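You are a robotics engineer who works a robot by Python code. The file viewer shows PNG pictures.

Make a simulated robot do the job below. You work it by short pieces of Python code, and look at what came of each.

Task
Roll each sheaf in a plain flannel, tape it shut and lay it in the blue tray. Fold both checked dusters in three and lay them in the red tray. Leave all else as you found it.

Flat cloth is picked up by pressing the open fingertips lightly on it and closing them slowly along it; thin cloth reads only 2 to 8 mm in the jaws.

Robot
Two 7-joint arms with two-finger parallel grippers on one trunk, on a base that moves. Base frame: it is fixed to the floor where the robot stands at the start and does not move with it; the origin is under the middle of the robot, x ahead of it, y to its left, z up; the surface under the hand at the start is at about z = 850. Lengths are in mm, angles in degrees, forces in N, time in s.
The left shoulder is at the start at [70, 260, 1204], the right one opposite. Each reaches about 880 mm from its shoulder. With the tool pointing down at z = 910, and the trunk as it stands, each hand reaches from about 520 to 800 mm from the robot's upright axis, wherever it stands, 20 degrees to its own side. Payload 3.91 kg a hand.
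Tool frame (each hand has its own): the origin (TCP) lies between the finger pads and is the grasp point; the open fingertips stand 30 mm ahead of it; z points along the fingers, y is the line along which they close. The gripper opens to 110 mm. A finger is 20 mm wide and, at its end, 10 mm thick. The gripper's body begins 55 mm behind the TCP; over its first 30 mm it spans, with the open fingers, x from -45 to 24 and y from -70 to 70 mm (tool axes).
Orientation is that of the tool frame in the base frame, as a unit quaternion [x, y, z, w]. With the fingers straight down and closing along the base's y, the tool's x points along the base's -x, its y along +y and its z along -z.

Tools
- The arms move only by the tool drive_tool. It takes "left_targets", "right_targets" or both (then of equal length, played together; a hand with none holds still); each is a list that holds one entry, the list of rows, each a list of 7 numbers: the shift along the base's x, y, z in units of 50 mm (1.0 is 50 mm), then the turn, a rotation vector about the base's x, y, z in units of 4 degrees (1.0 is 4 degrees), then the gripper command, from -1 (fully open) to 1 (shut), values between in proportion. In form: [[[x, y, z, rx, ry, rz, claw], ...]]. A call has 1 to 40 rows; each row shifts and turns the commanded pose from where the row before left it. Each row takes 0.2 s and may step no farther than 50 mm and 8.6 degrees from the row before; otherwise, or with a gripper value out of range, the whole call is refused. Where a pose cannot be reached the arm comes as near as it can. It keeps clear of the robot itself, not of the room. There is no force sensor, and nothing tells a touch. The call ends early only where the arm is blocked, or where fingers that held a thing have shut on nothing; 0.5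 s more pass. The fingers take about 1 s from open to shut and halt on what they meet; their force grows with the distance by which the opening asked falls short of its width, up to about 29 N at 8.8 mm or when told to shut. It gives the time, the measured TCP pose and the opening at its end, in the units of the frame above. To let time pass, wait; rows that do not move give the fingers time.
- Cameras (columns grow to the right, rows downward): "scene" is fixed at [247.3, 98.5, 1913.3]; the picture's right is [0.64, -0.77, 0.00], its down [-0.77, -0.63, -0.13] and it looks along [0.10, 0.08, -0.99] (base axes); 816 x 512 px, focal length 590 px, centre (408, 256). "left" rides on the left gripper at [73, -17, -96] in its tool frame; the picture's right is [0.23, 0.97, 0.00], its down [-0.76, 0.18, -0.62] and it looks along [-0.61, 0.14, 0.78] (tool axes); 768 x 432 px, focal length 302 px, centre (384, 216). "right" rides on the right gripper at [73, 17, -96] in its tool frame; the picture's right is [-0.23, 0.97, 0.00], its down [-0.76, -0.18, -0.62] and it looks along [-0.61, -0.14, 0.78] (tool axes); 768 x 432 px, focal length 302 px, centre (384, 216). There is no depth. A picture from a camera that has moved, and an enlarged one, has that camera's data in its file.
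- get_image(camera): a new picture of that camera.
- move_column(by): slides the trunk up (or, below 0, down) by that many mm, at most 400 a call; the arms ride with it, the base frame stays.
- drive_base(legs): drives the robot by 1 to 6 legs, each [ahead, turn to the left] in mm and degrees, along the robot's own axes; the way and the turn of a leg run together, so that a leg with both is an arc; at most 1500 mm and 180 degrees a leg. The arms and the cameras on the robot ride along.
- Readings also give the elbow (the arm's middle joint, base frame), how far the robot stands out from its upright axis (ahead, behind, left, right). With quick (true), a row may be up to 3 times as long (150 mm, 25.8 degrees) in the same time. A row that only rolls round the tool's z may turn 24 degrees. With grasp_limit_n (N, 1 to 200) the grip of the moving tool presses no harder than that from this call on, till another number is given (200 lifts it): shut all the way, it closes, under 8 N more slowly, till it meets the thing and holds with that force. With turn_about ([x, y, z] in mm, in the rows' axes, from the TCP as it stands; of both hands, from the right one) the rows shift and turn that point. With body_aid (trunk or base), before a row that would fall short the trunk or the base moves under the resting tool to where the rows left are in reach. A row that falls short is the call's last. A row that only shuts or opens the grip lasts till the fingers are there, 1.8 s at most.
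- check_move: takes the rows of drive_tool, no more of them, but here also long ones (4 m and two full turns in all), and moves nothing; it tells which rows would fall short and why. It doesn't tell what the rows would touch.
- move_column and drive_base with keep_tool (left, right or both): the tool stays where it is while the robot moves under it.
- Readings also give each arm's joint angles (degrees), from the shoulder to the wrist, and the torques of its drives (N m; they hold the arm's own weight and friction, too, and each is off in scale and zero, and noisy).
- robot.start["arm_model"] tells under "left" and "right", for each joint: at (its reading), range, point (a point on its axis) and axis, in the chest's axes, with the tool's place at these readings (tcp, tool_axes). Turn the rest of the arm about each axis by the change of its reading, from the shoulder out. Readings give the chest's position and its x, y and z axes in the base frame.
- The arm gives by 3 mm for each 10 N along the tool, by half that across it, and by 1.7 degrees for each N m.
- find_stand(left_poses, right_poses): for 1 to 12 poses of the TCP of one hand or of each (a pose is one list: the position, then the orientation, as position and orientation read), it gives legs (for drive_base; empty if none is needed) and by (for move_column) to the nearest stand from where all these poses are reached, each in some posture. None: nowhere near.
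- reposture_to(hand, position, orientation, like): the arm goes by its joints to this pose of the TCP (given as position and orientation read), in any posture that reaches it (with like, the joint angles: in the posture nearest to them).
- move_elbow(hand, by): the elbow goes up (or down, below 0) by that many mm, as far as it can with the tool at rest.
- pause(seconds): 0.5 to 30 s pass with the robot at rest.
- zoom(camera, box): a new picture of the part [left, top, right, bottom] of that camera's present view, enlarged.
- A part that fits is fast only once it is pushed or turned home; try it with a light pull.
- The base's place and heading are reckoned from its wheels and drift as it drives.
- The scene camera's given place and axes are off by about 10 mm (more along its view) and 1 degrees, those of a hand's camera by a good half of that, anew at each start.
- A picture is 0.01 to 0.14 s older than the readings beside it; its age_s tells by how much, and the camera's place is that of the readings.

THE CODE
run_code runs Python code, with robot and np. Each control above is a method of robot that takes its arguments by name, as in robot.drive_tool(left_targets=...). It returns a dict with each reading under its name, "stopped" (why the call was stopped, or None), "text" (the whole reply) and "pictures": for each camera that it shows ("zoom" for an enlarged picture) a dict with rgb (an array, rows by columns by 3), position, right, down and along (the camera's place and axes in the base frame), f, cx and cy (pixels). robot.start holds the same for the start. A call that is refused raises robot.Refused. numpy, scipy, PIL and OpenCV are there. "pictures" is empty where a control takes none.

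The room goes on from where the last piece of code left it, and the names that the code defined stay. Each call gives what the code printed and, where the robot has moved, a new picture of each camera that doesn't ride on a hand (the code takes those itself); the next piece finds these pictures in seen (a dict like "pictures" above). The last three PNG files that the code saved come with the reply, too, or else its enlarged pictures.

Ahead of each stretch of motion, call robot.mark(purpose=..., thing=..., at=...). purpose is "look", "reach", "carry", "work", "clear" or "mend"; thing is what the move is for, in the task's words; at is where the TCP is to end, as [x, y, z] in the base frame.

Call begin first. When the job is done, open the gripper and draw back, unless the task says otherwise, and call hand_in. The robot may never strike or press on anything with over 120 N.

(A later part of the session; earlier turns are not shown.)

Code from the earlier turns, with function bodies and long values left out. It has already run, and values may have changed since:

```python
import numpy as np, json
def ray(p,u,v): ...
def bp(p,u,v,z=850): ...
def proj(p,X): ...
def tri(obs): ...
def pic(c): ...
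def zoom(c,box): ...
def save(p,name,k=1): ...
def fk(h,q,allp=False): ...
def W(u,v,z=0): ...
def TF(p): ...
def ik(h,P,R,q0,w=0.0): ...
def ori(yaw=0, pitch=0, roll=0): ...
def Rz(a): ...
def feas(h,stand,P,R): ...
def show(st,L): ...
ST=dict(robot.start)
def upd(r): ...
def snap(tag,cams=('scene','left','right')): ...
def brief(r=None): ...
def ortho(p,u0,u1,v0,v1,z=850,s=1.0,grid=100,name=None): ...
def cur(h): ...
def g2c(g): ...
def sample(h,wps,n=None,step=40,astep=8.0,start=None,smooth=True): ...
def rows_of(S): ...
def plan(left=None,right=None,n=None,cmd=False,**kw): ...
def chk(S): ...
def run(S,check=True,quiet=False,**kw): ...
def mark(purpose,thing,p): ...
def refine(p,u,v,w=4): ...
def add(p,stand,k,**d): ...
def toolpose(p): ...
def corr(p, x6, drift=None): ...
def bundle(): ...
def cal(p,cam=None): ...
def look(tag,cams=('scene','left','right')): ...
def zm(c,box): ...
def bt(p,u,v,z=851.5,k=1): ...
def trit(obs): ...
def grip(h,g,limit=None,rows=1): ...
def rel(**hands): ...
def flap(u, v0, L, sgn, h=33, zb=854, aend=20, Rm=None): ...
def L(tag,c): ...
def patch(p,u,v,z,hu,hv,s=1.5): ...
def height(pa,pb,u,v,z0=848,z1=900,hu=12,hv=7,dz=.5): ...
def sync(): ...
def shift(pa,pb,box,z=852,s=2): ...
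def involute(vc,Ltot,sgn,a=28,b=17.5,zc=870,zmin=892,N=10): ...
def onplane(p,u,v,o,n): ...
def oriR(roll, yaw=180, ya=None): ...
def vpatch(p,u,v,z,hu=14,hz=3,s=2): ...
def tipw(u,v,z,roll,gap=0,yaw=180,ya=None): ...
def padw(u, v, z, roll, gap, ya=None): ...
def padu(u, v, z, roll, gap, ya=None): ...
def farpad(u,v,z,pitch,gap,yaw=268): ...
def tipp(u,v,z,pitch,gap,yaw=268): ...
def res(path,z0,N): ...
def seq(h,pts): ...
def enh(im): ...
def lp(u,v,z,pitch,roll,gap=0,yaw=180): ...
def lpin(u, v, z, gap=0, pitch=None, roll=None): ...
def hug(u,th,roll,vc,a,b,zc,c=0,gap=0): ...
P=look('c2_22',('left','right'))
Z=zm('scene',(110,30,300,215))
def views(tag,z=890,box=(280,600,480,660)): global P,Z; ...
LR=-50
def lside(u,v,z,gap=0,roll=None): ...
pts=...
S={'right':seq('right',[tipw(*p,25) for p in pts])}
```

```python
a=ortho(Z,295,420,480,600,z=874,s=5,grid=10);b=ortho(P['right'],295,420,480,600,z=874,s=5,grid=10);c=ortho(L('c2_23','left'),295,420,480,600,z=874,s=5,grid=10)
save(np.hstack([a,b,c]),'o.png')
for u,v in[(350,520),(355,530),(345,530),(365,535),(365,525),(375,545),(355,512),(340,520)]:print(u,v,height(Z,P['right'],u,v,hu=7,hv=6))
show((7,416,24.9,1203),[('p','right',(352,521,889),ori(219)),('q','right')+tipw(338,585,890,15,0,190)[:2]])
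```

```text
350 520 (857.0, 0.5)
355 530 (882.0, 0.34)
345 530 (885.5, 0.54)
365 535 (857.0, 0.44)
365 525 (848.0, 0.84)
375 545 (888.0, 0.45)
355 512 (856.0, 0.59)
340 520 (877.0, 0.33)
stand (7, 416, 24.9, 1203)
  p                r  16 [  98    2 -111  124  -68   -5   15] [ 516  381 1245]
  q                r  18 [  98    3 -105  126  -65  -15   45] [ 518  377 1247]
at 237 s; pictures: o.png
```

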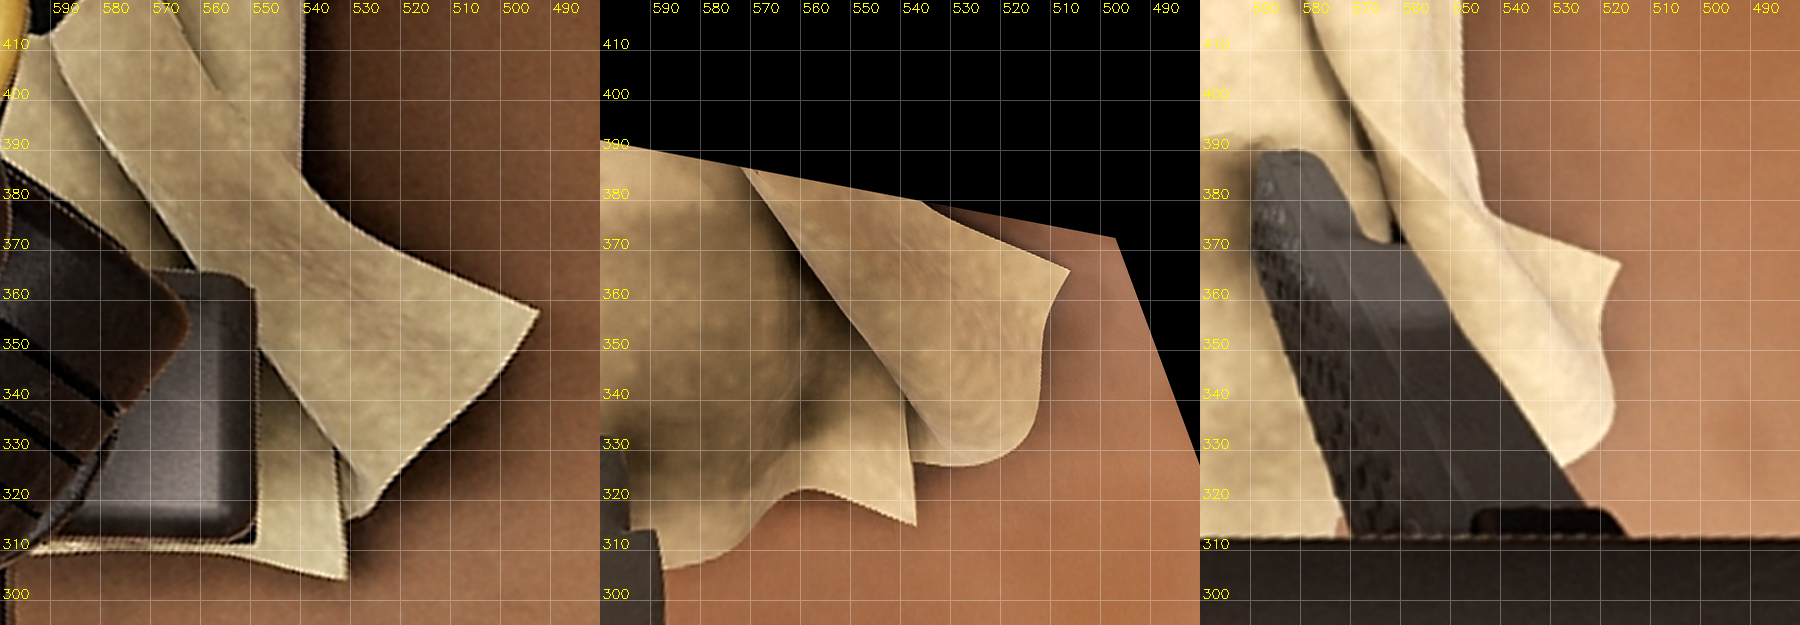

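```python
mark('mend','cream flannel, near corner',(351,509,884))
S=plan(right=[tipw(330,595,915,24,6,170),tipw(340,550,925,17,30,130),tipw(351,513,885,10,52,90)],cmd=True)
print(len(S['right']),chk(S));run(S)
views('c2_26',z=860,box=(280,440,460,640))
```

```text
13 every row is in reach
right rows 12 at [350.8 507.3 914.5] err [-0.2 -0.4 -0. ] [ 0.2 -0.2  0. ] gap 52.3 q [ 101    8 -111  134  -63  -14  147]
[481. 728. 918.] [344. 422. 992.]
at 239 s; pictures: scene, l.png, r.png, o.png
```

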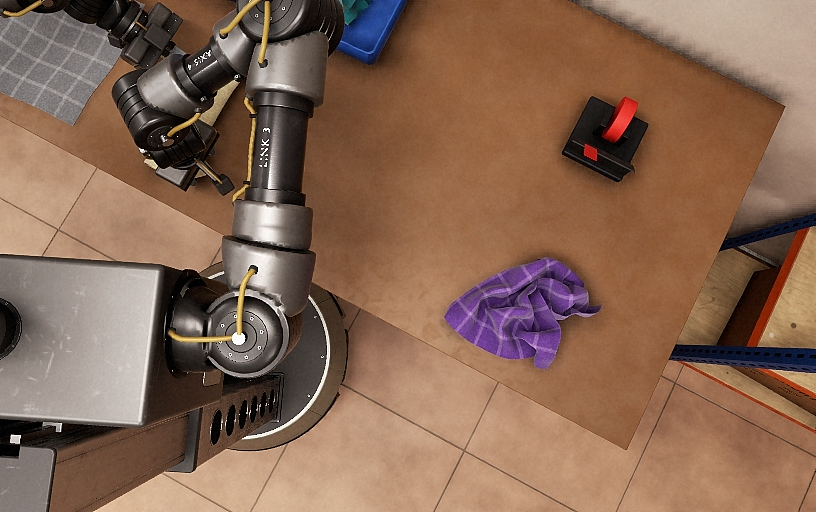

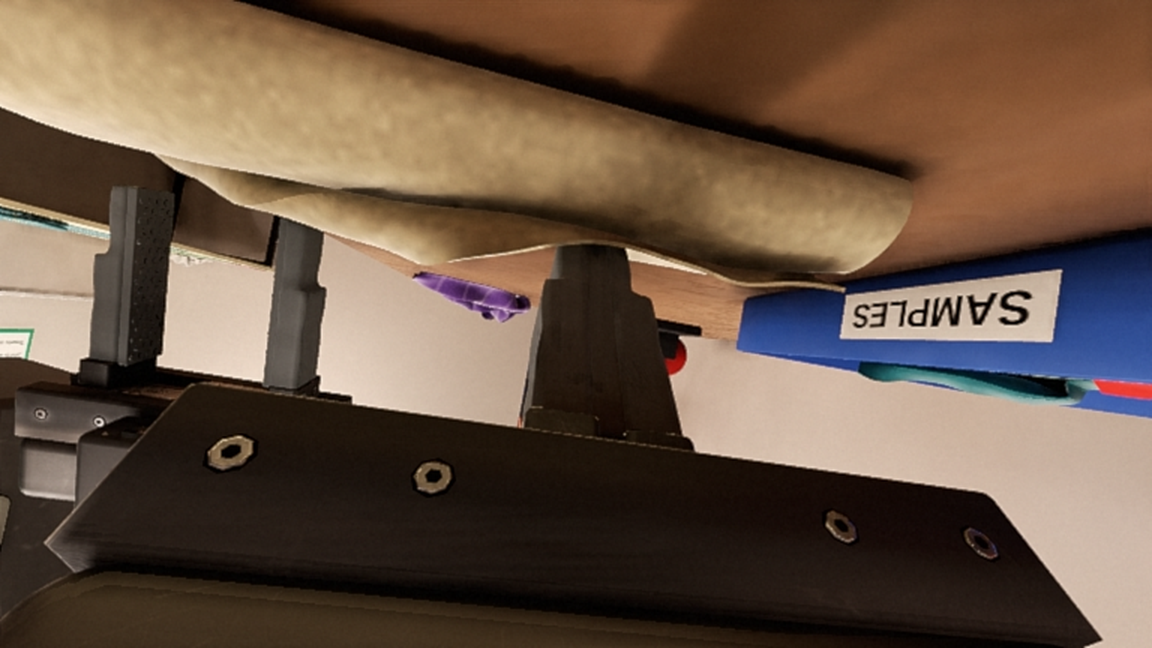

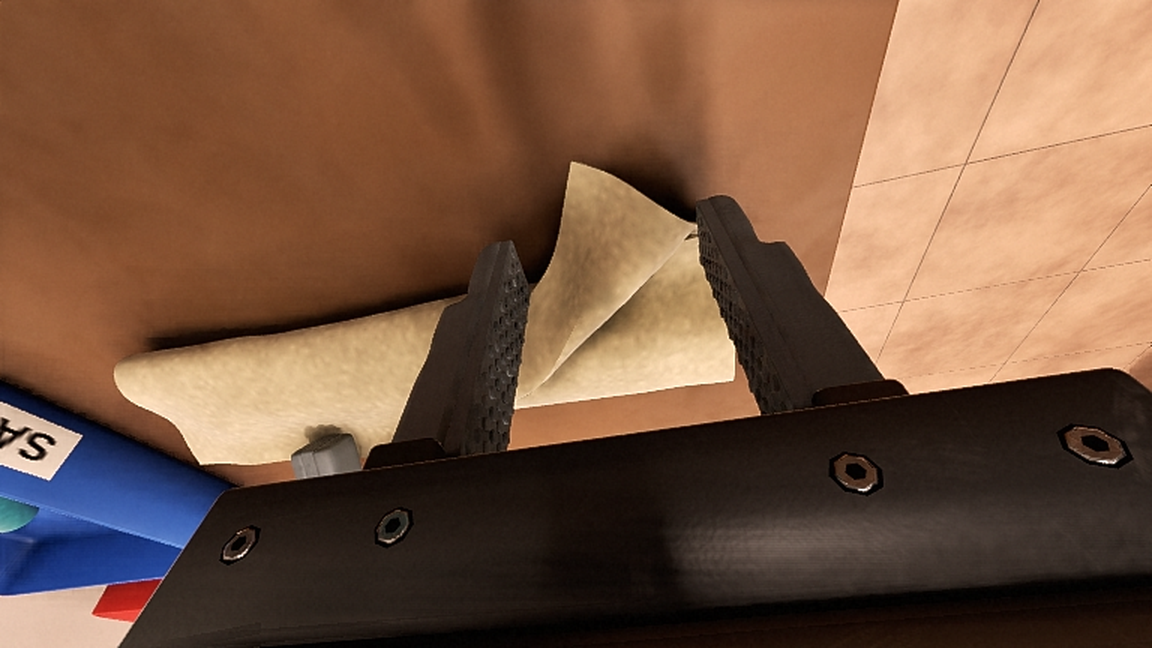

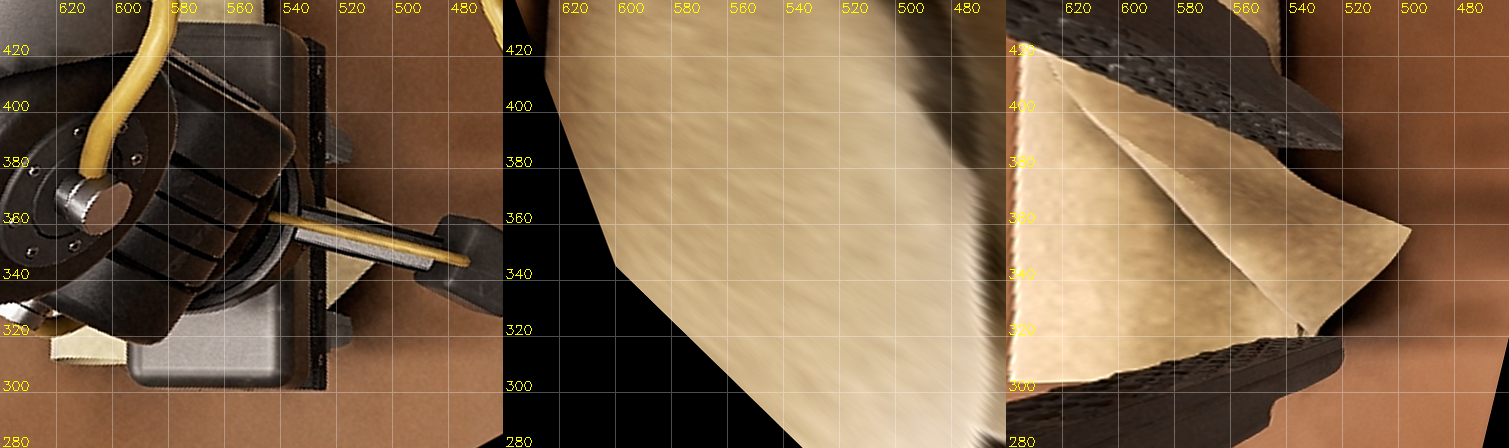

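```python
S=plan(right=[tipw(352,513,865,10,52,90),tipw(352,513,853.8,10,52,90)],cmd=True,n=2);run(S)
r=rel(right=[(0,0,0,g) for g in(42,32,22,12,0)])
assert ST['right_finger_gap']>1
pts=[tipw(350,514,868,9,0,90),tipw(346,521,886,7,0,92),tipw(339,535,902,5,0,96),tipw(331,556,908,3,0,100),tipw(324,577,903,1,0,104),tipw(321,589,894,0,0,106)]
S={'right':seq('right',pts)};print(chk(S));run(S)
views('c2_27')
```

```text
right rows 2 at [352.1 507.2 883.5] err [ 0.1 -0.6  0.2] [ 0.3 -0.1  0.1] gap 52.3 q [  97    8 -113  132  -63  -18  144]
right [351.6 507.6 884.8] gap 4.6 tq [17.14, 1.16, 5.66, 0.56, 0.12, 0.03, -0.04]
every row is in reach
right rows 6 at [320.9 589.3 924.4] err [-0.1  0.3  0.4] [0.1 0.1 0.1] gap 2.4 q [ 104   -9 -108  115  -66    4  131]
[481. 728. 918.] [ 334.  520. 1016.]
at 263 s; pictures: scene, l.png, r.png, o.png
```

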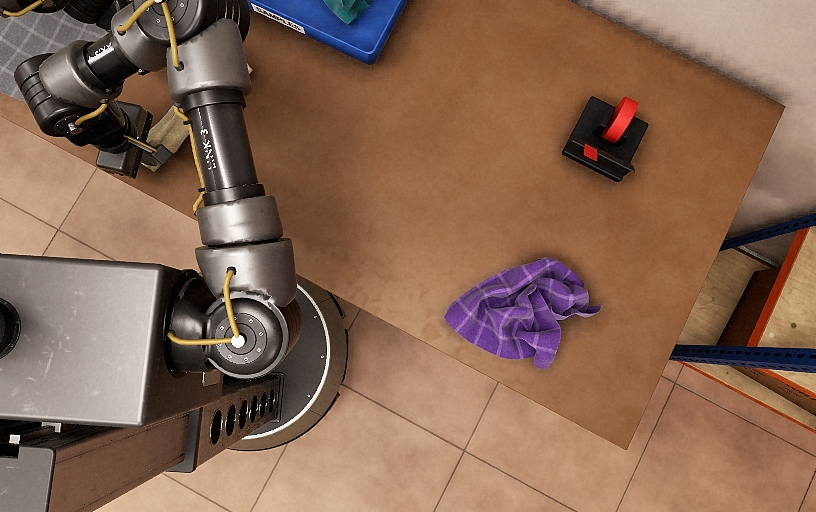

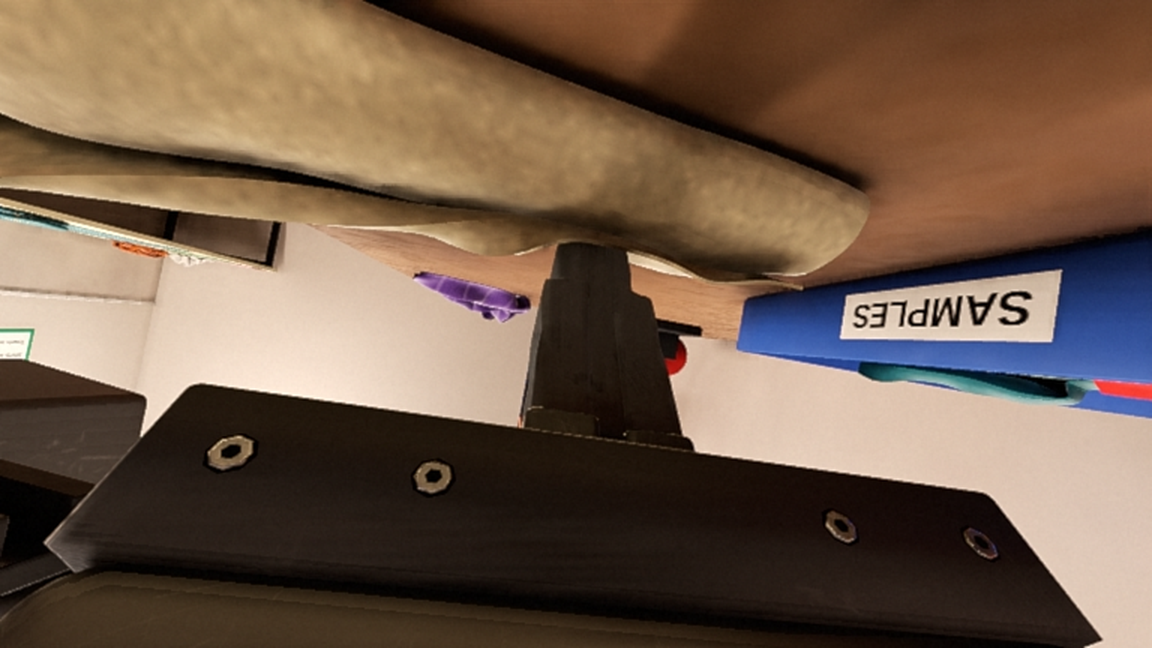

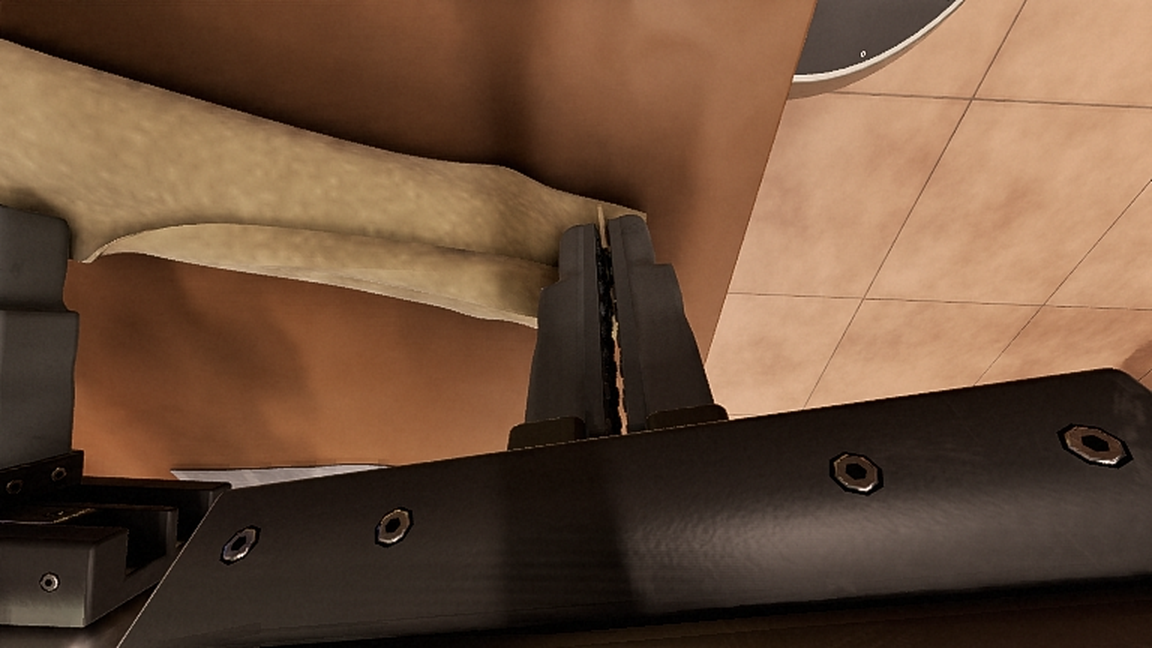

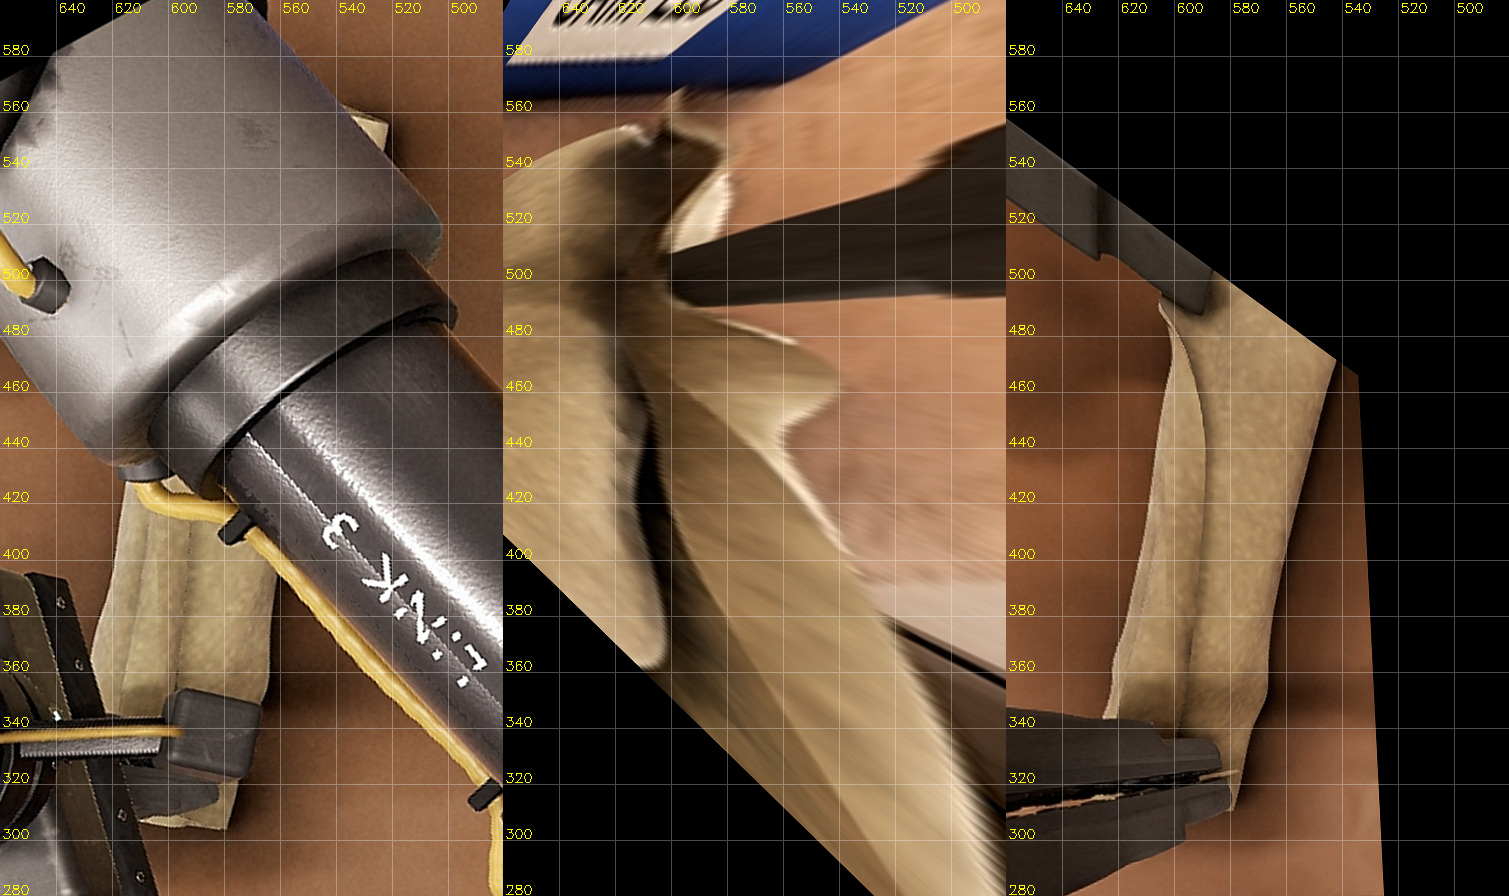

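```python
AX=-11.3;C0=np.array([440.,593.])
def ro(s,o): 
    a=np.radians(AX);return C0+s*np.array([np.cos(a),np.sin(a)])+o*np.array([-np.sin(a),np.cos(a)])
def lsd(s,o,z,gap=0,ya=None,roll=None):
    R=Rz(AX if ya is None else ya)@ori(270,0,LR if roll is None else roll);xs=R[:,0]*-np.sign(R[2,0])
    return (np.r_[ro(s,o),z]-30*R[:,2]-9.3*xs,R,gap)
mark('work','cream flannel, hem smoothed down',(400,630,912))
pts=[lsd(58,7,888,0,-6),lsd(48,2,889,0,-12),lsd(32,2,889,0,-18),lsd(16,3,889,0,-22),lsd(0,5,888.5,0,-22),lsd(-16,7,888,0,-22),lsd(-30,10,887,0,-20),lsd(-38,13,885,0,-16)]
S={'left':seq('left',pts)};print(chk(S));run(S)
views('c2_28');brief()
```

```text
every row is in reach
left rows 8 at [410.4 629.7 911.9] err [0.4 0.2 0.5] [0.2 0.1 0.2] gap 0.0 q [  86   22 -104   90  -47   39   37]
[424. 749. 918.] [ 334.  519. 1016.]
t 264.8 stopped None base [-76.2, 409.5, 36.4] chest 1202.8
  left uvz [410.4 629.7 911.9] gap 0.0 q [  86   22 -104   90  -47   39   37]
  right uvz [321.3 588.9 924.4] gap 2.4 q [ 104   -8 -108  115  -66    4  131]
at 265 s; pictures: scene, l.png, r.png, o.png
```

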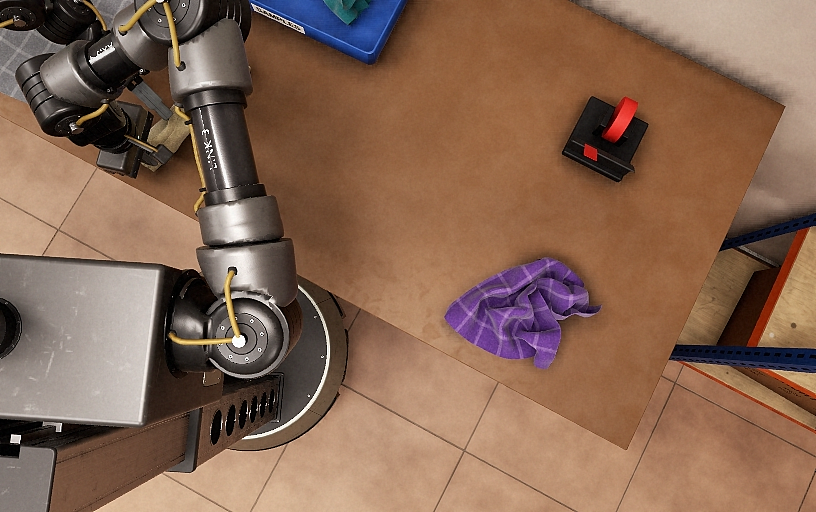

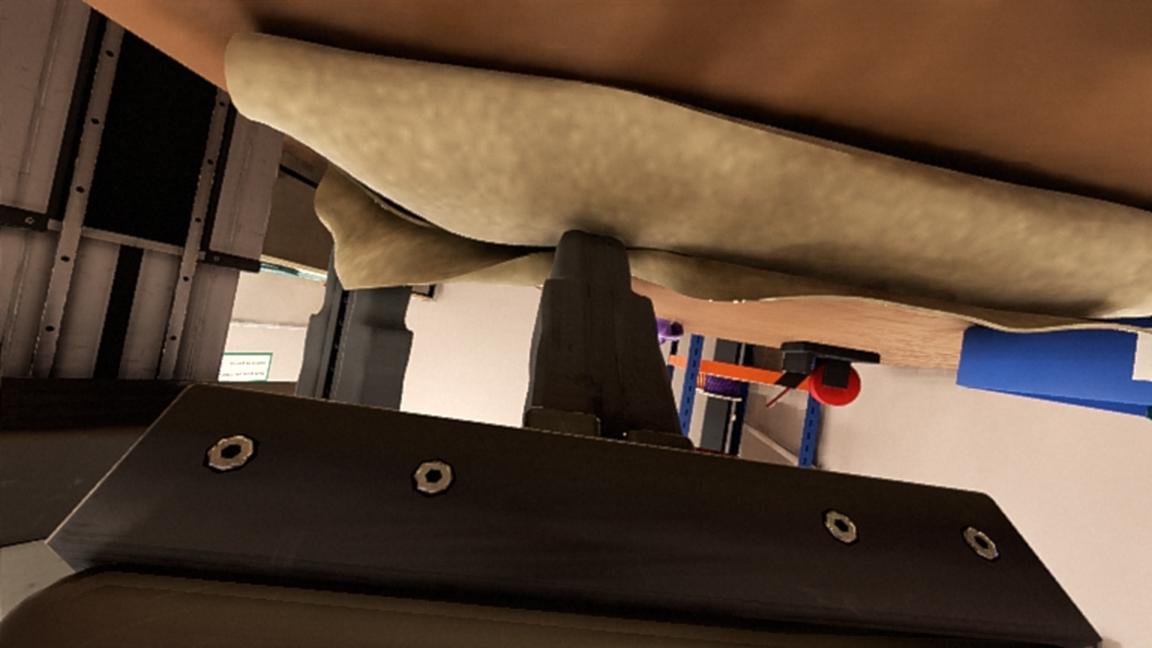

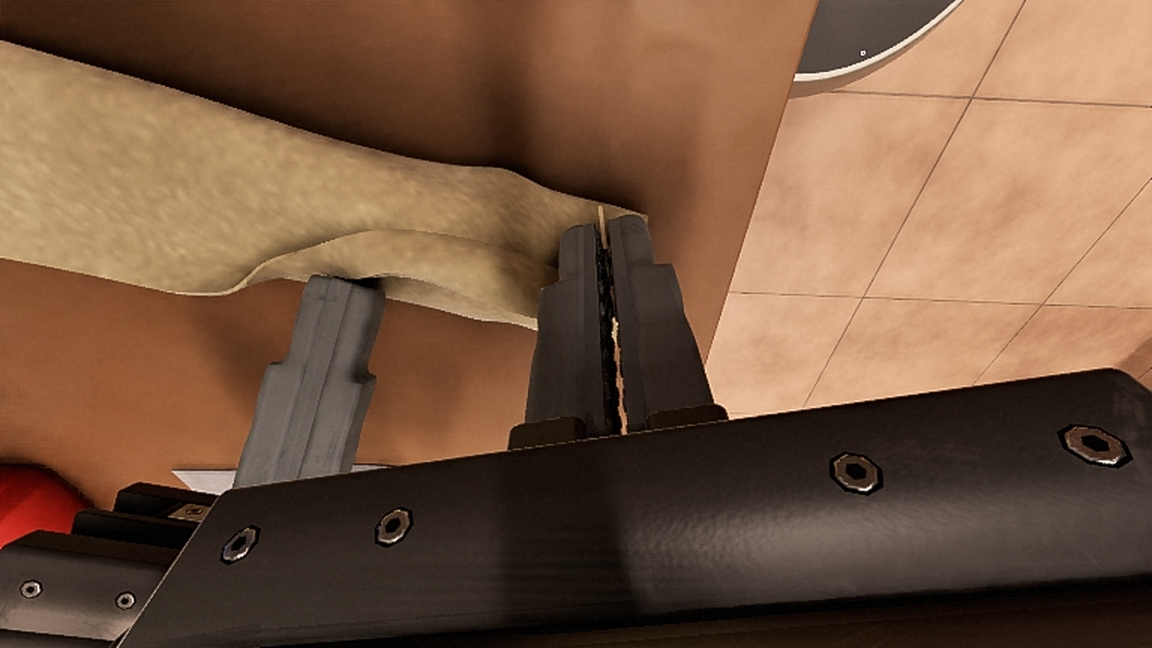

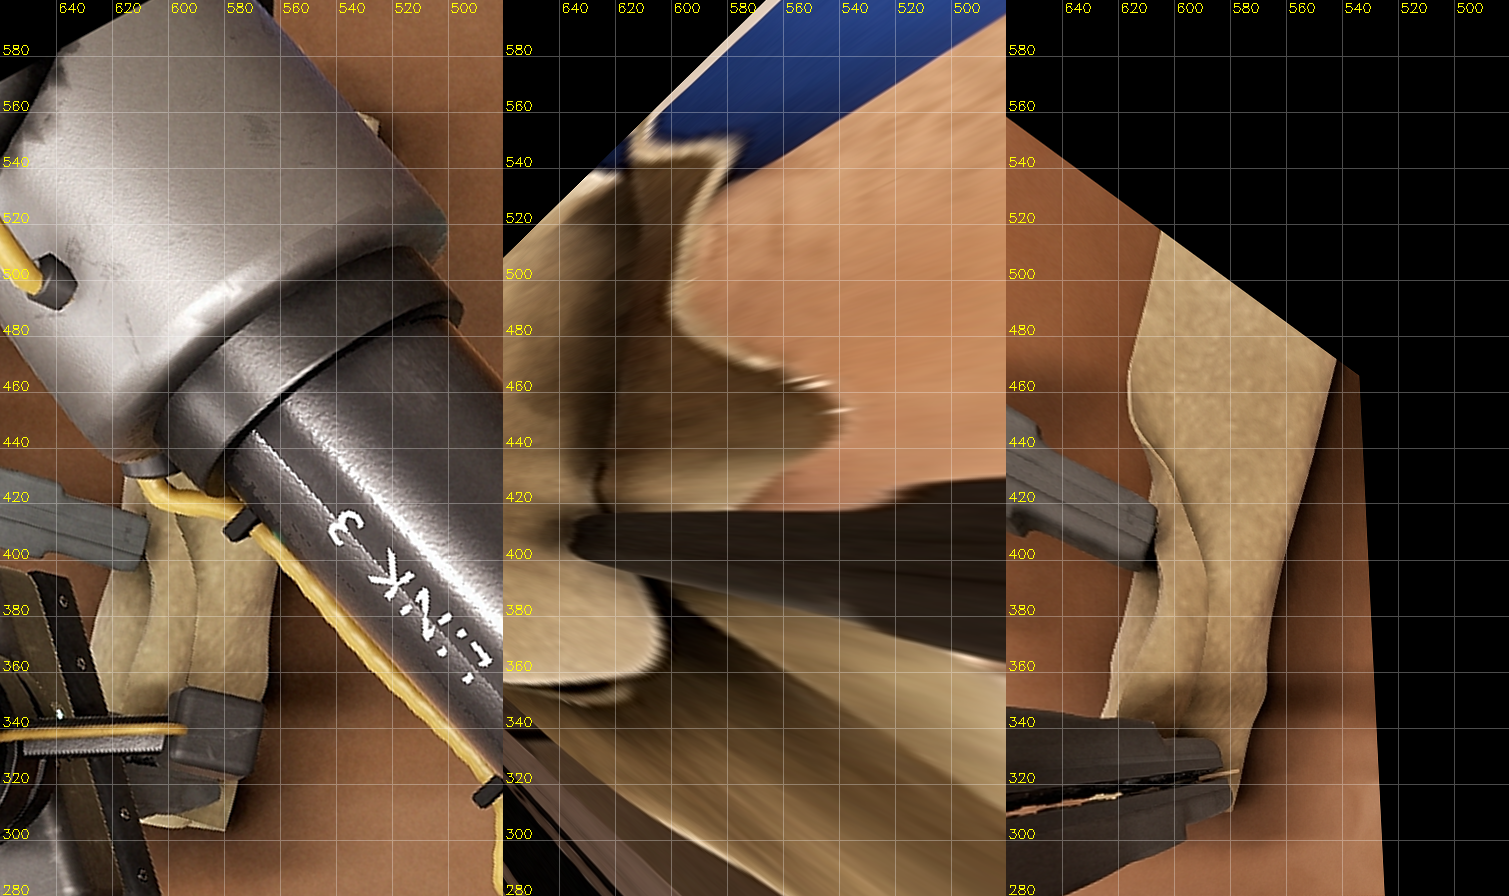

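```python
def rsd(s,o,z,roll,gap=0,yaw=90):
    R=Rz(AX)@ori(yaw,0,roll);return (np.r_[ro(s,o),z]-30*R[:,2],R,gap)
mark('work','cream flannel, flap pinned',(368,624,913))
S=plan(left=[lsd(-42,14,903,0,-14),lsd(-62,6,908,0),lsd(-76,1,898,0),lsd(-76,1,886.5,0)],right=[tipw(321,591,894,22,0,101)],cmd=True,n=5)
print(chk(S));run(S);print(ST['t'])
views('c2_29')
```

```text
every row is in reach
left rows 5 at [368.8 625.4 913.1] err [-0.2 -0.1  0.2] [0.  0.1 0.1] gap 0.0 q [  82   28 -100  103  -46   30   44]
right rows 5 at [321.  579.7 922.4] err [ 0.  -0.   0.6] [ 0.2 -0.1 -0.1] gap 2.4 q [  99    2 -108  131  -60  -24  137]
266.5
[373. 745. 918.] [327. 480. 981.]
at 267 s; pictures: scene, l.png, r.png, o.png
```

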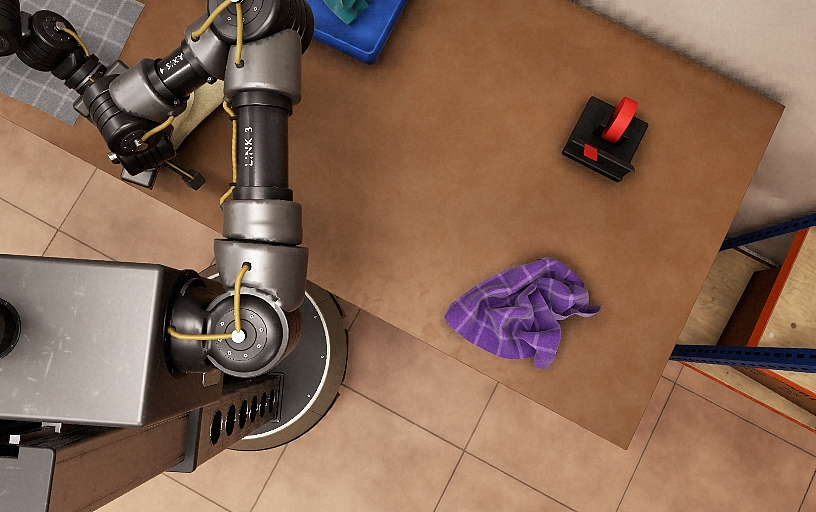

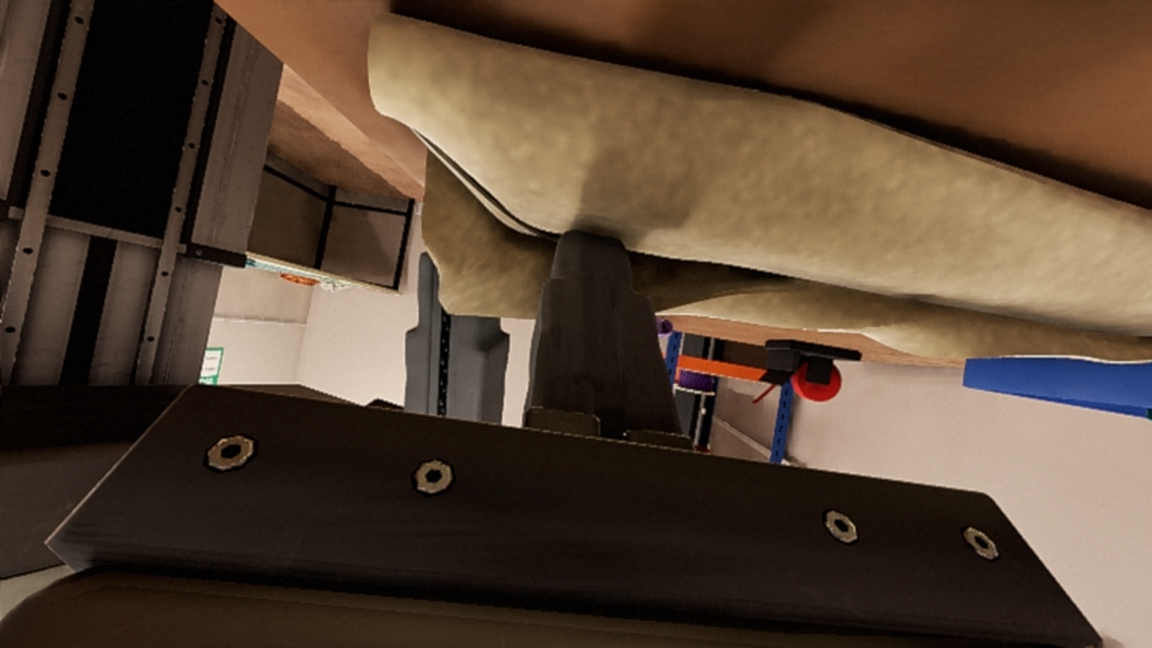

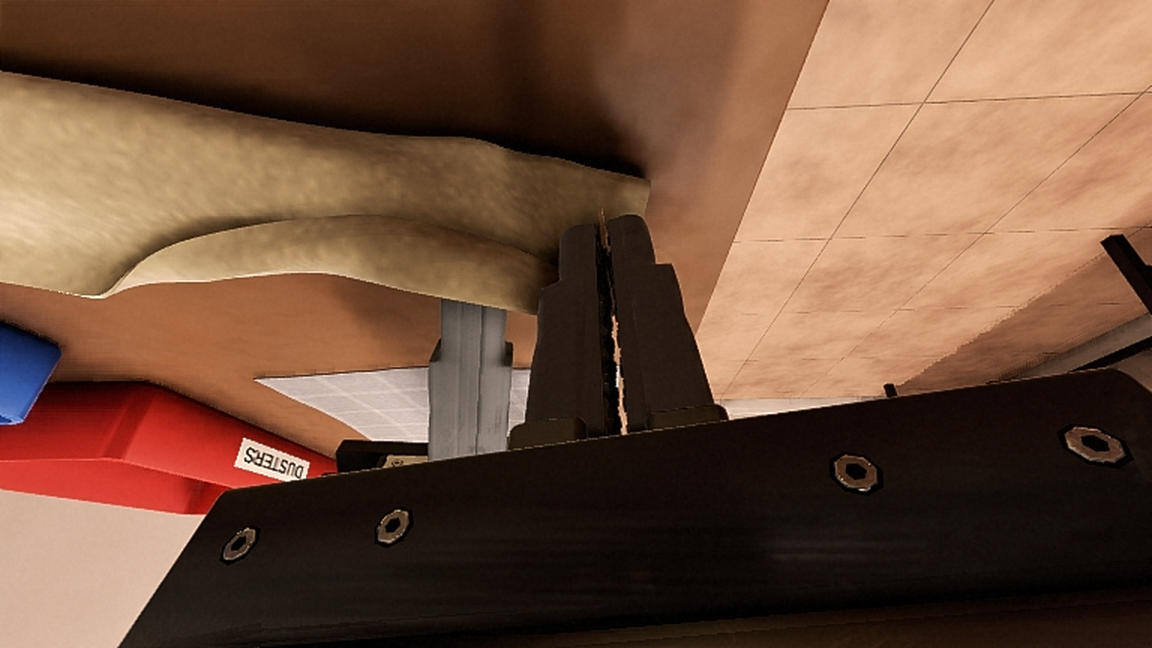

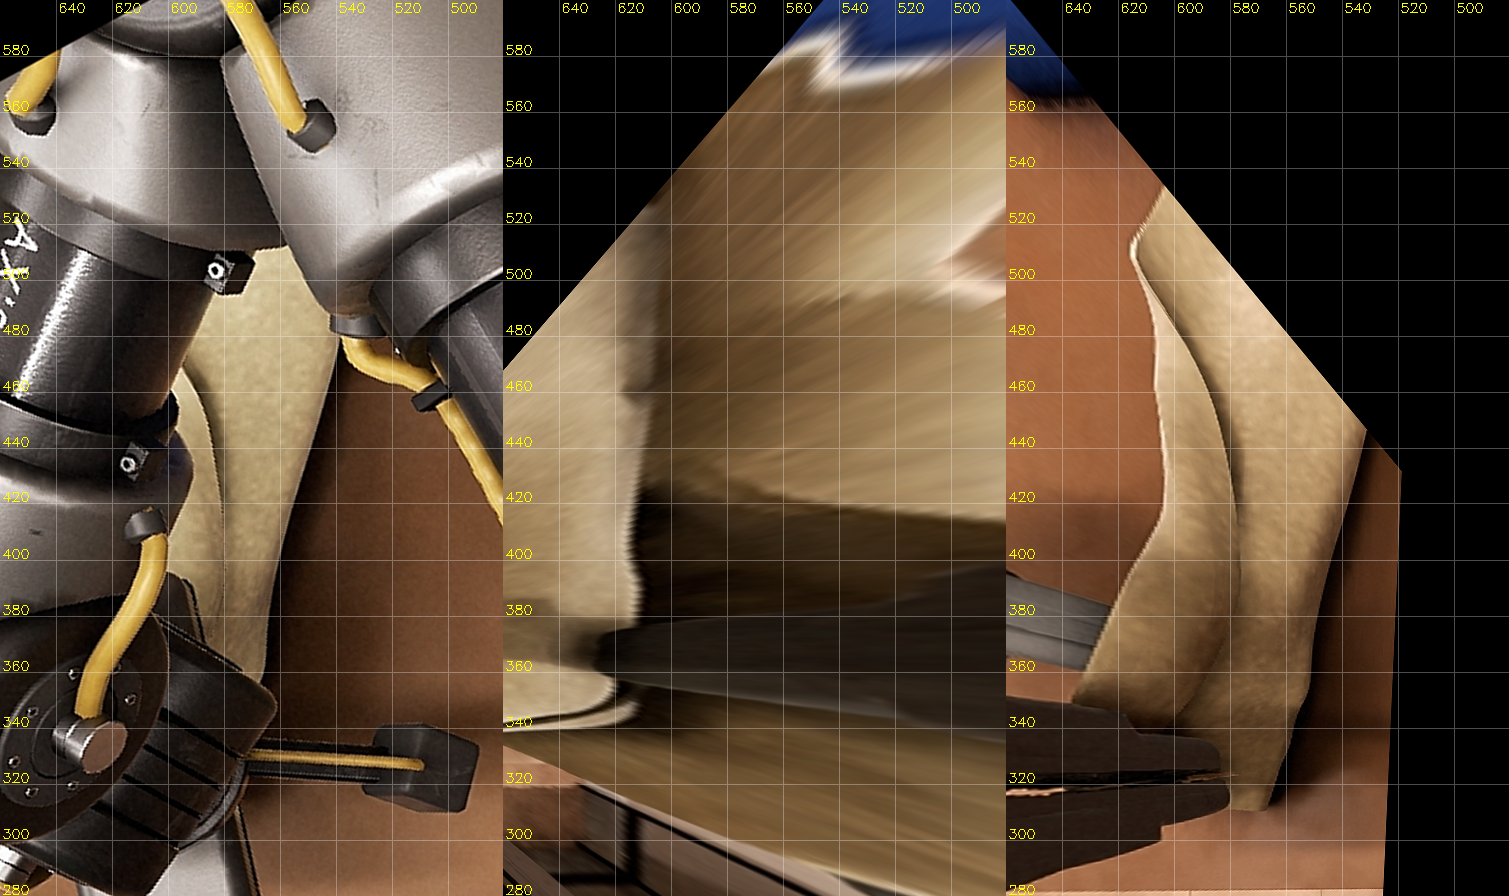

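```python
mark('mend','cream flannel, flap pinned',(368,620,911))
S={'left':seq('left',[lsd(-76,8,902),lsd(-76,10,916),lsd(-75,2,916),lsd(-74,-5,910),lsd(-74,-5,897)]),
   'right':seq('right',[tipw(321,591,894,22,0,101),tipw(321,594,888,19,0,101),tipw(321,598,882,16,0,101),tipw(321,600,880,15,0,101),tipw(321,600,880,15,0,101)])}
print(chk(S));run(S);print(ST['t'])
views('c2_30')
```

```text
every row is in reach
left rows 5 at [369.6 618.9 923.7] err [-0.2 -0.3  0.3] [0.1 0.1 0.3] gap 0.0 q [ 83  28 -98 104 -46  29  46]
right rows 5 at [320.7 592.3 909.6] err [-0.3  0.1  0.6] [ 0.3 -0.1 -0. ] gap 2.4 q [ 100   -2 -109  124  -60  -16  136]
268.1
[373. 738. 929.] [327. 500. 980.]
at 268 s; pictures: scene, l.png, r.png, o.png
```

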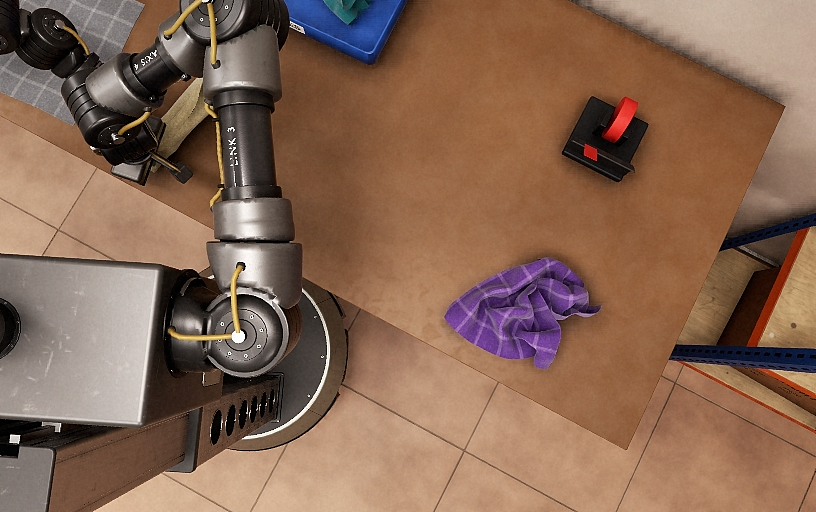

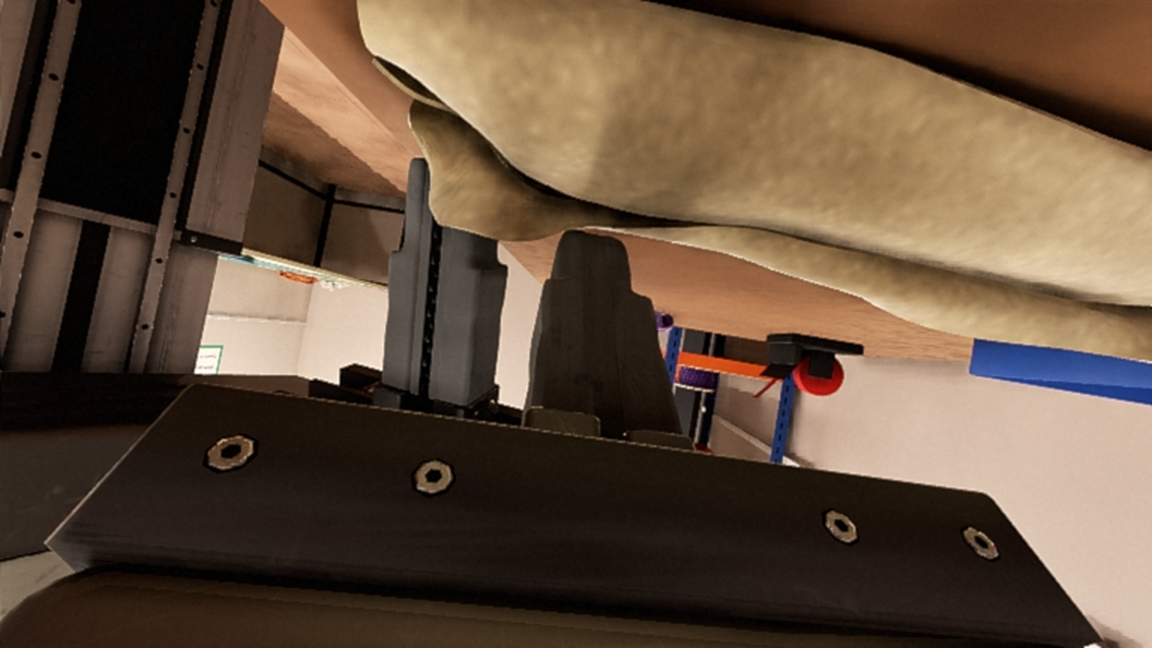

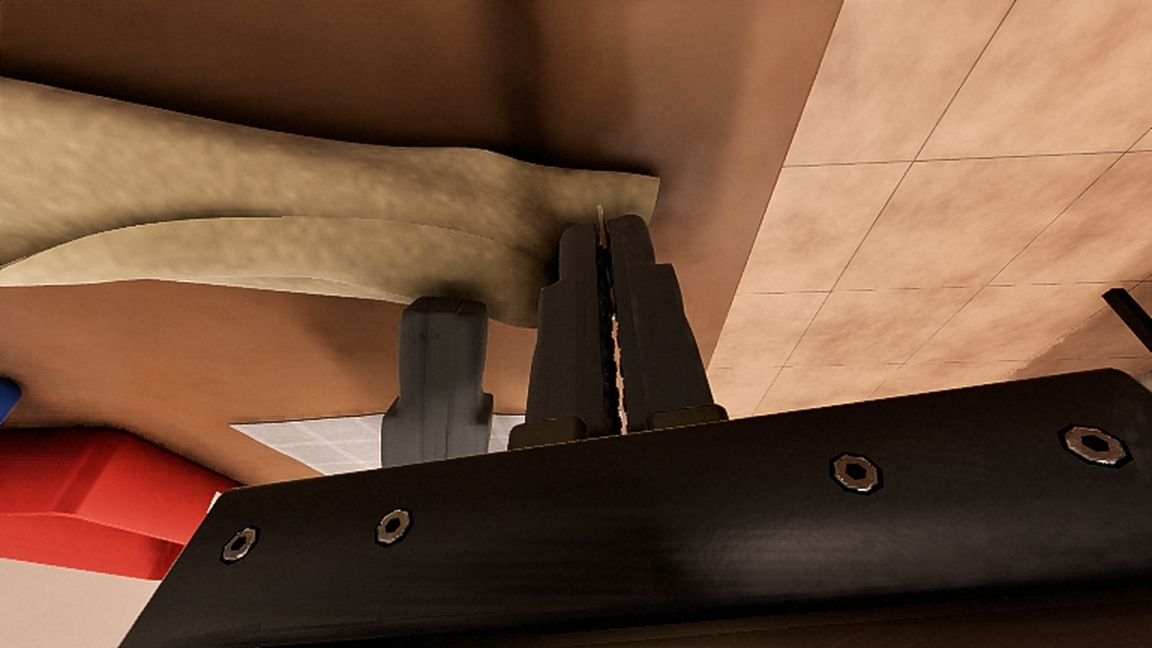

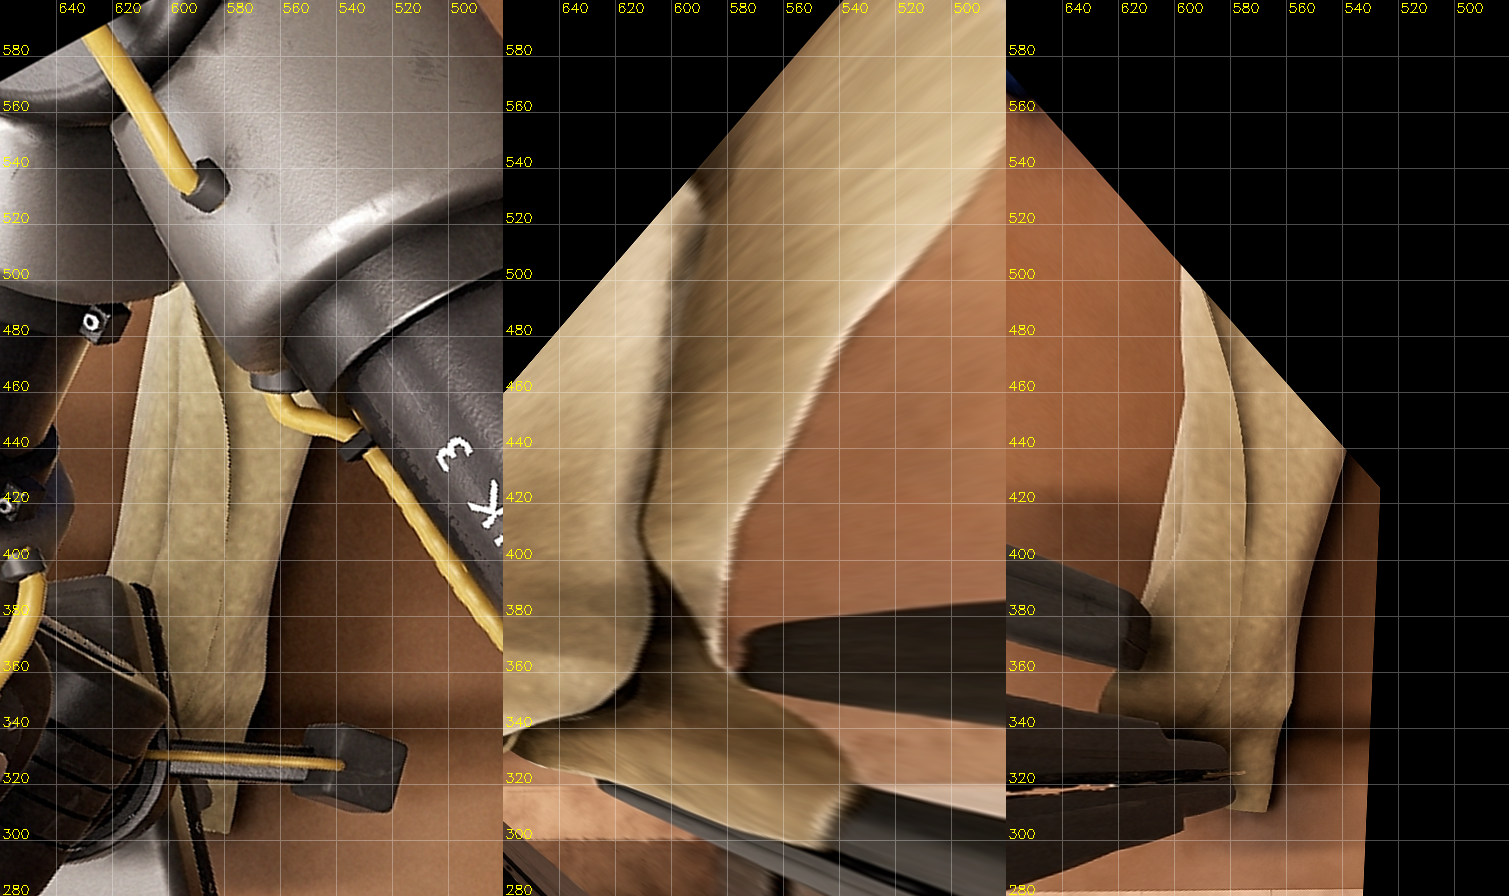

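```python
mark('work','cream flannel, flap pinned',(368,618,911))
S=plan(left=[lsd(-74,-6,884.5)],n=2,cmd=True);run(S)
mark('reach','cream flannel, behind its hem',(365,540,892))
pts=[tipw(321,600,881,15,16,101),tipw(321,597,895,16,22,101),tipw(322,585,911,18,26,98),rsd(-104,-55,912,21,44,103),rsd(-80,-68,898,24,62,95),rsd(-66,-64,872,25,70,90)]
S={'right':seq('right',pts)};print(chk(S));run(S);print(ST['t'])
views('c2_31',z=880)
```

```text
left rows 2 at [369.3 617.7 912.2] err [-0.3 -0.6  1.3] [0.1 0.1 0.1] gap 0.0 q [ 82  28 -99 103 -46  28  44]
every row is in reach
right rows 6 at [359.8 530.6 899.5] err [-0.4 -0.1  0.3] [-0.  -0.2 -0.1] gap 69.8 q [  95   10 -112  136  -61  -35  155]
270.8
[372. 738. 917.] [333. 431. 953.]
at 271 s; pictures: scene, l.png, r.png, o.png
```

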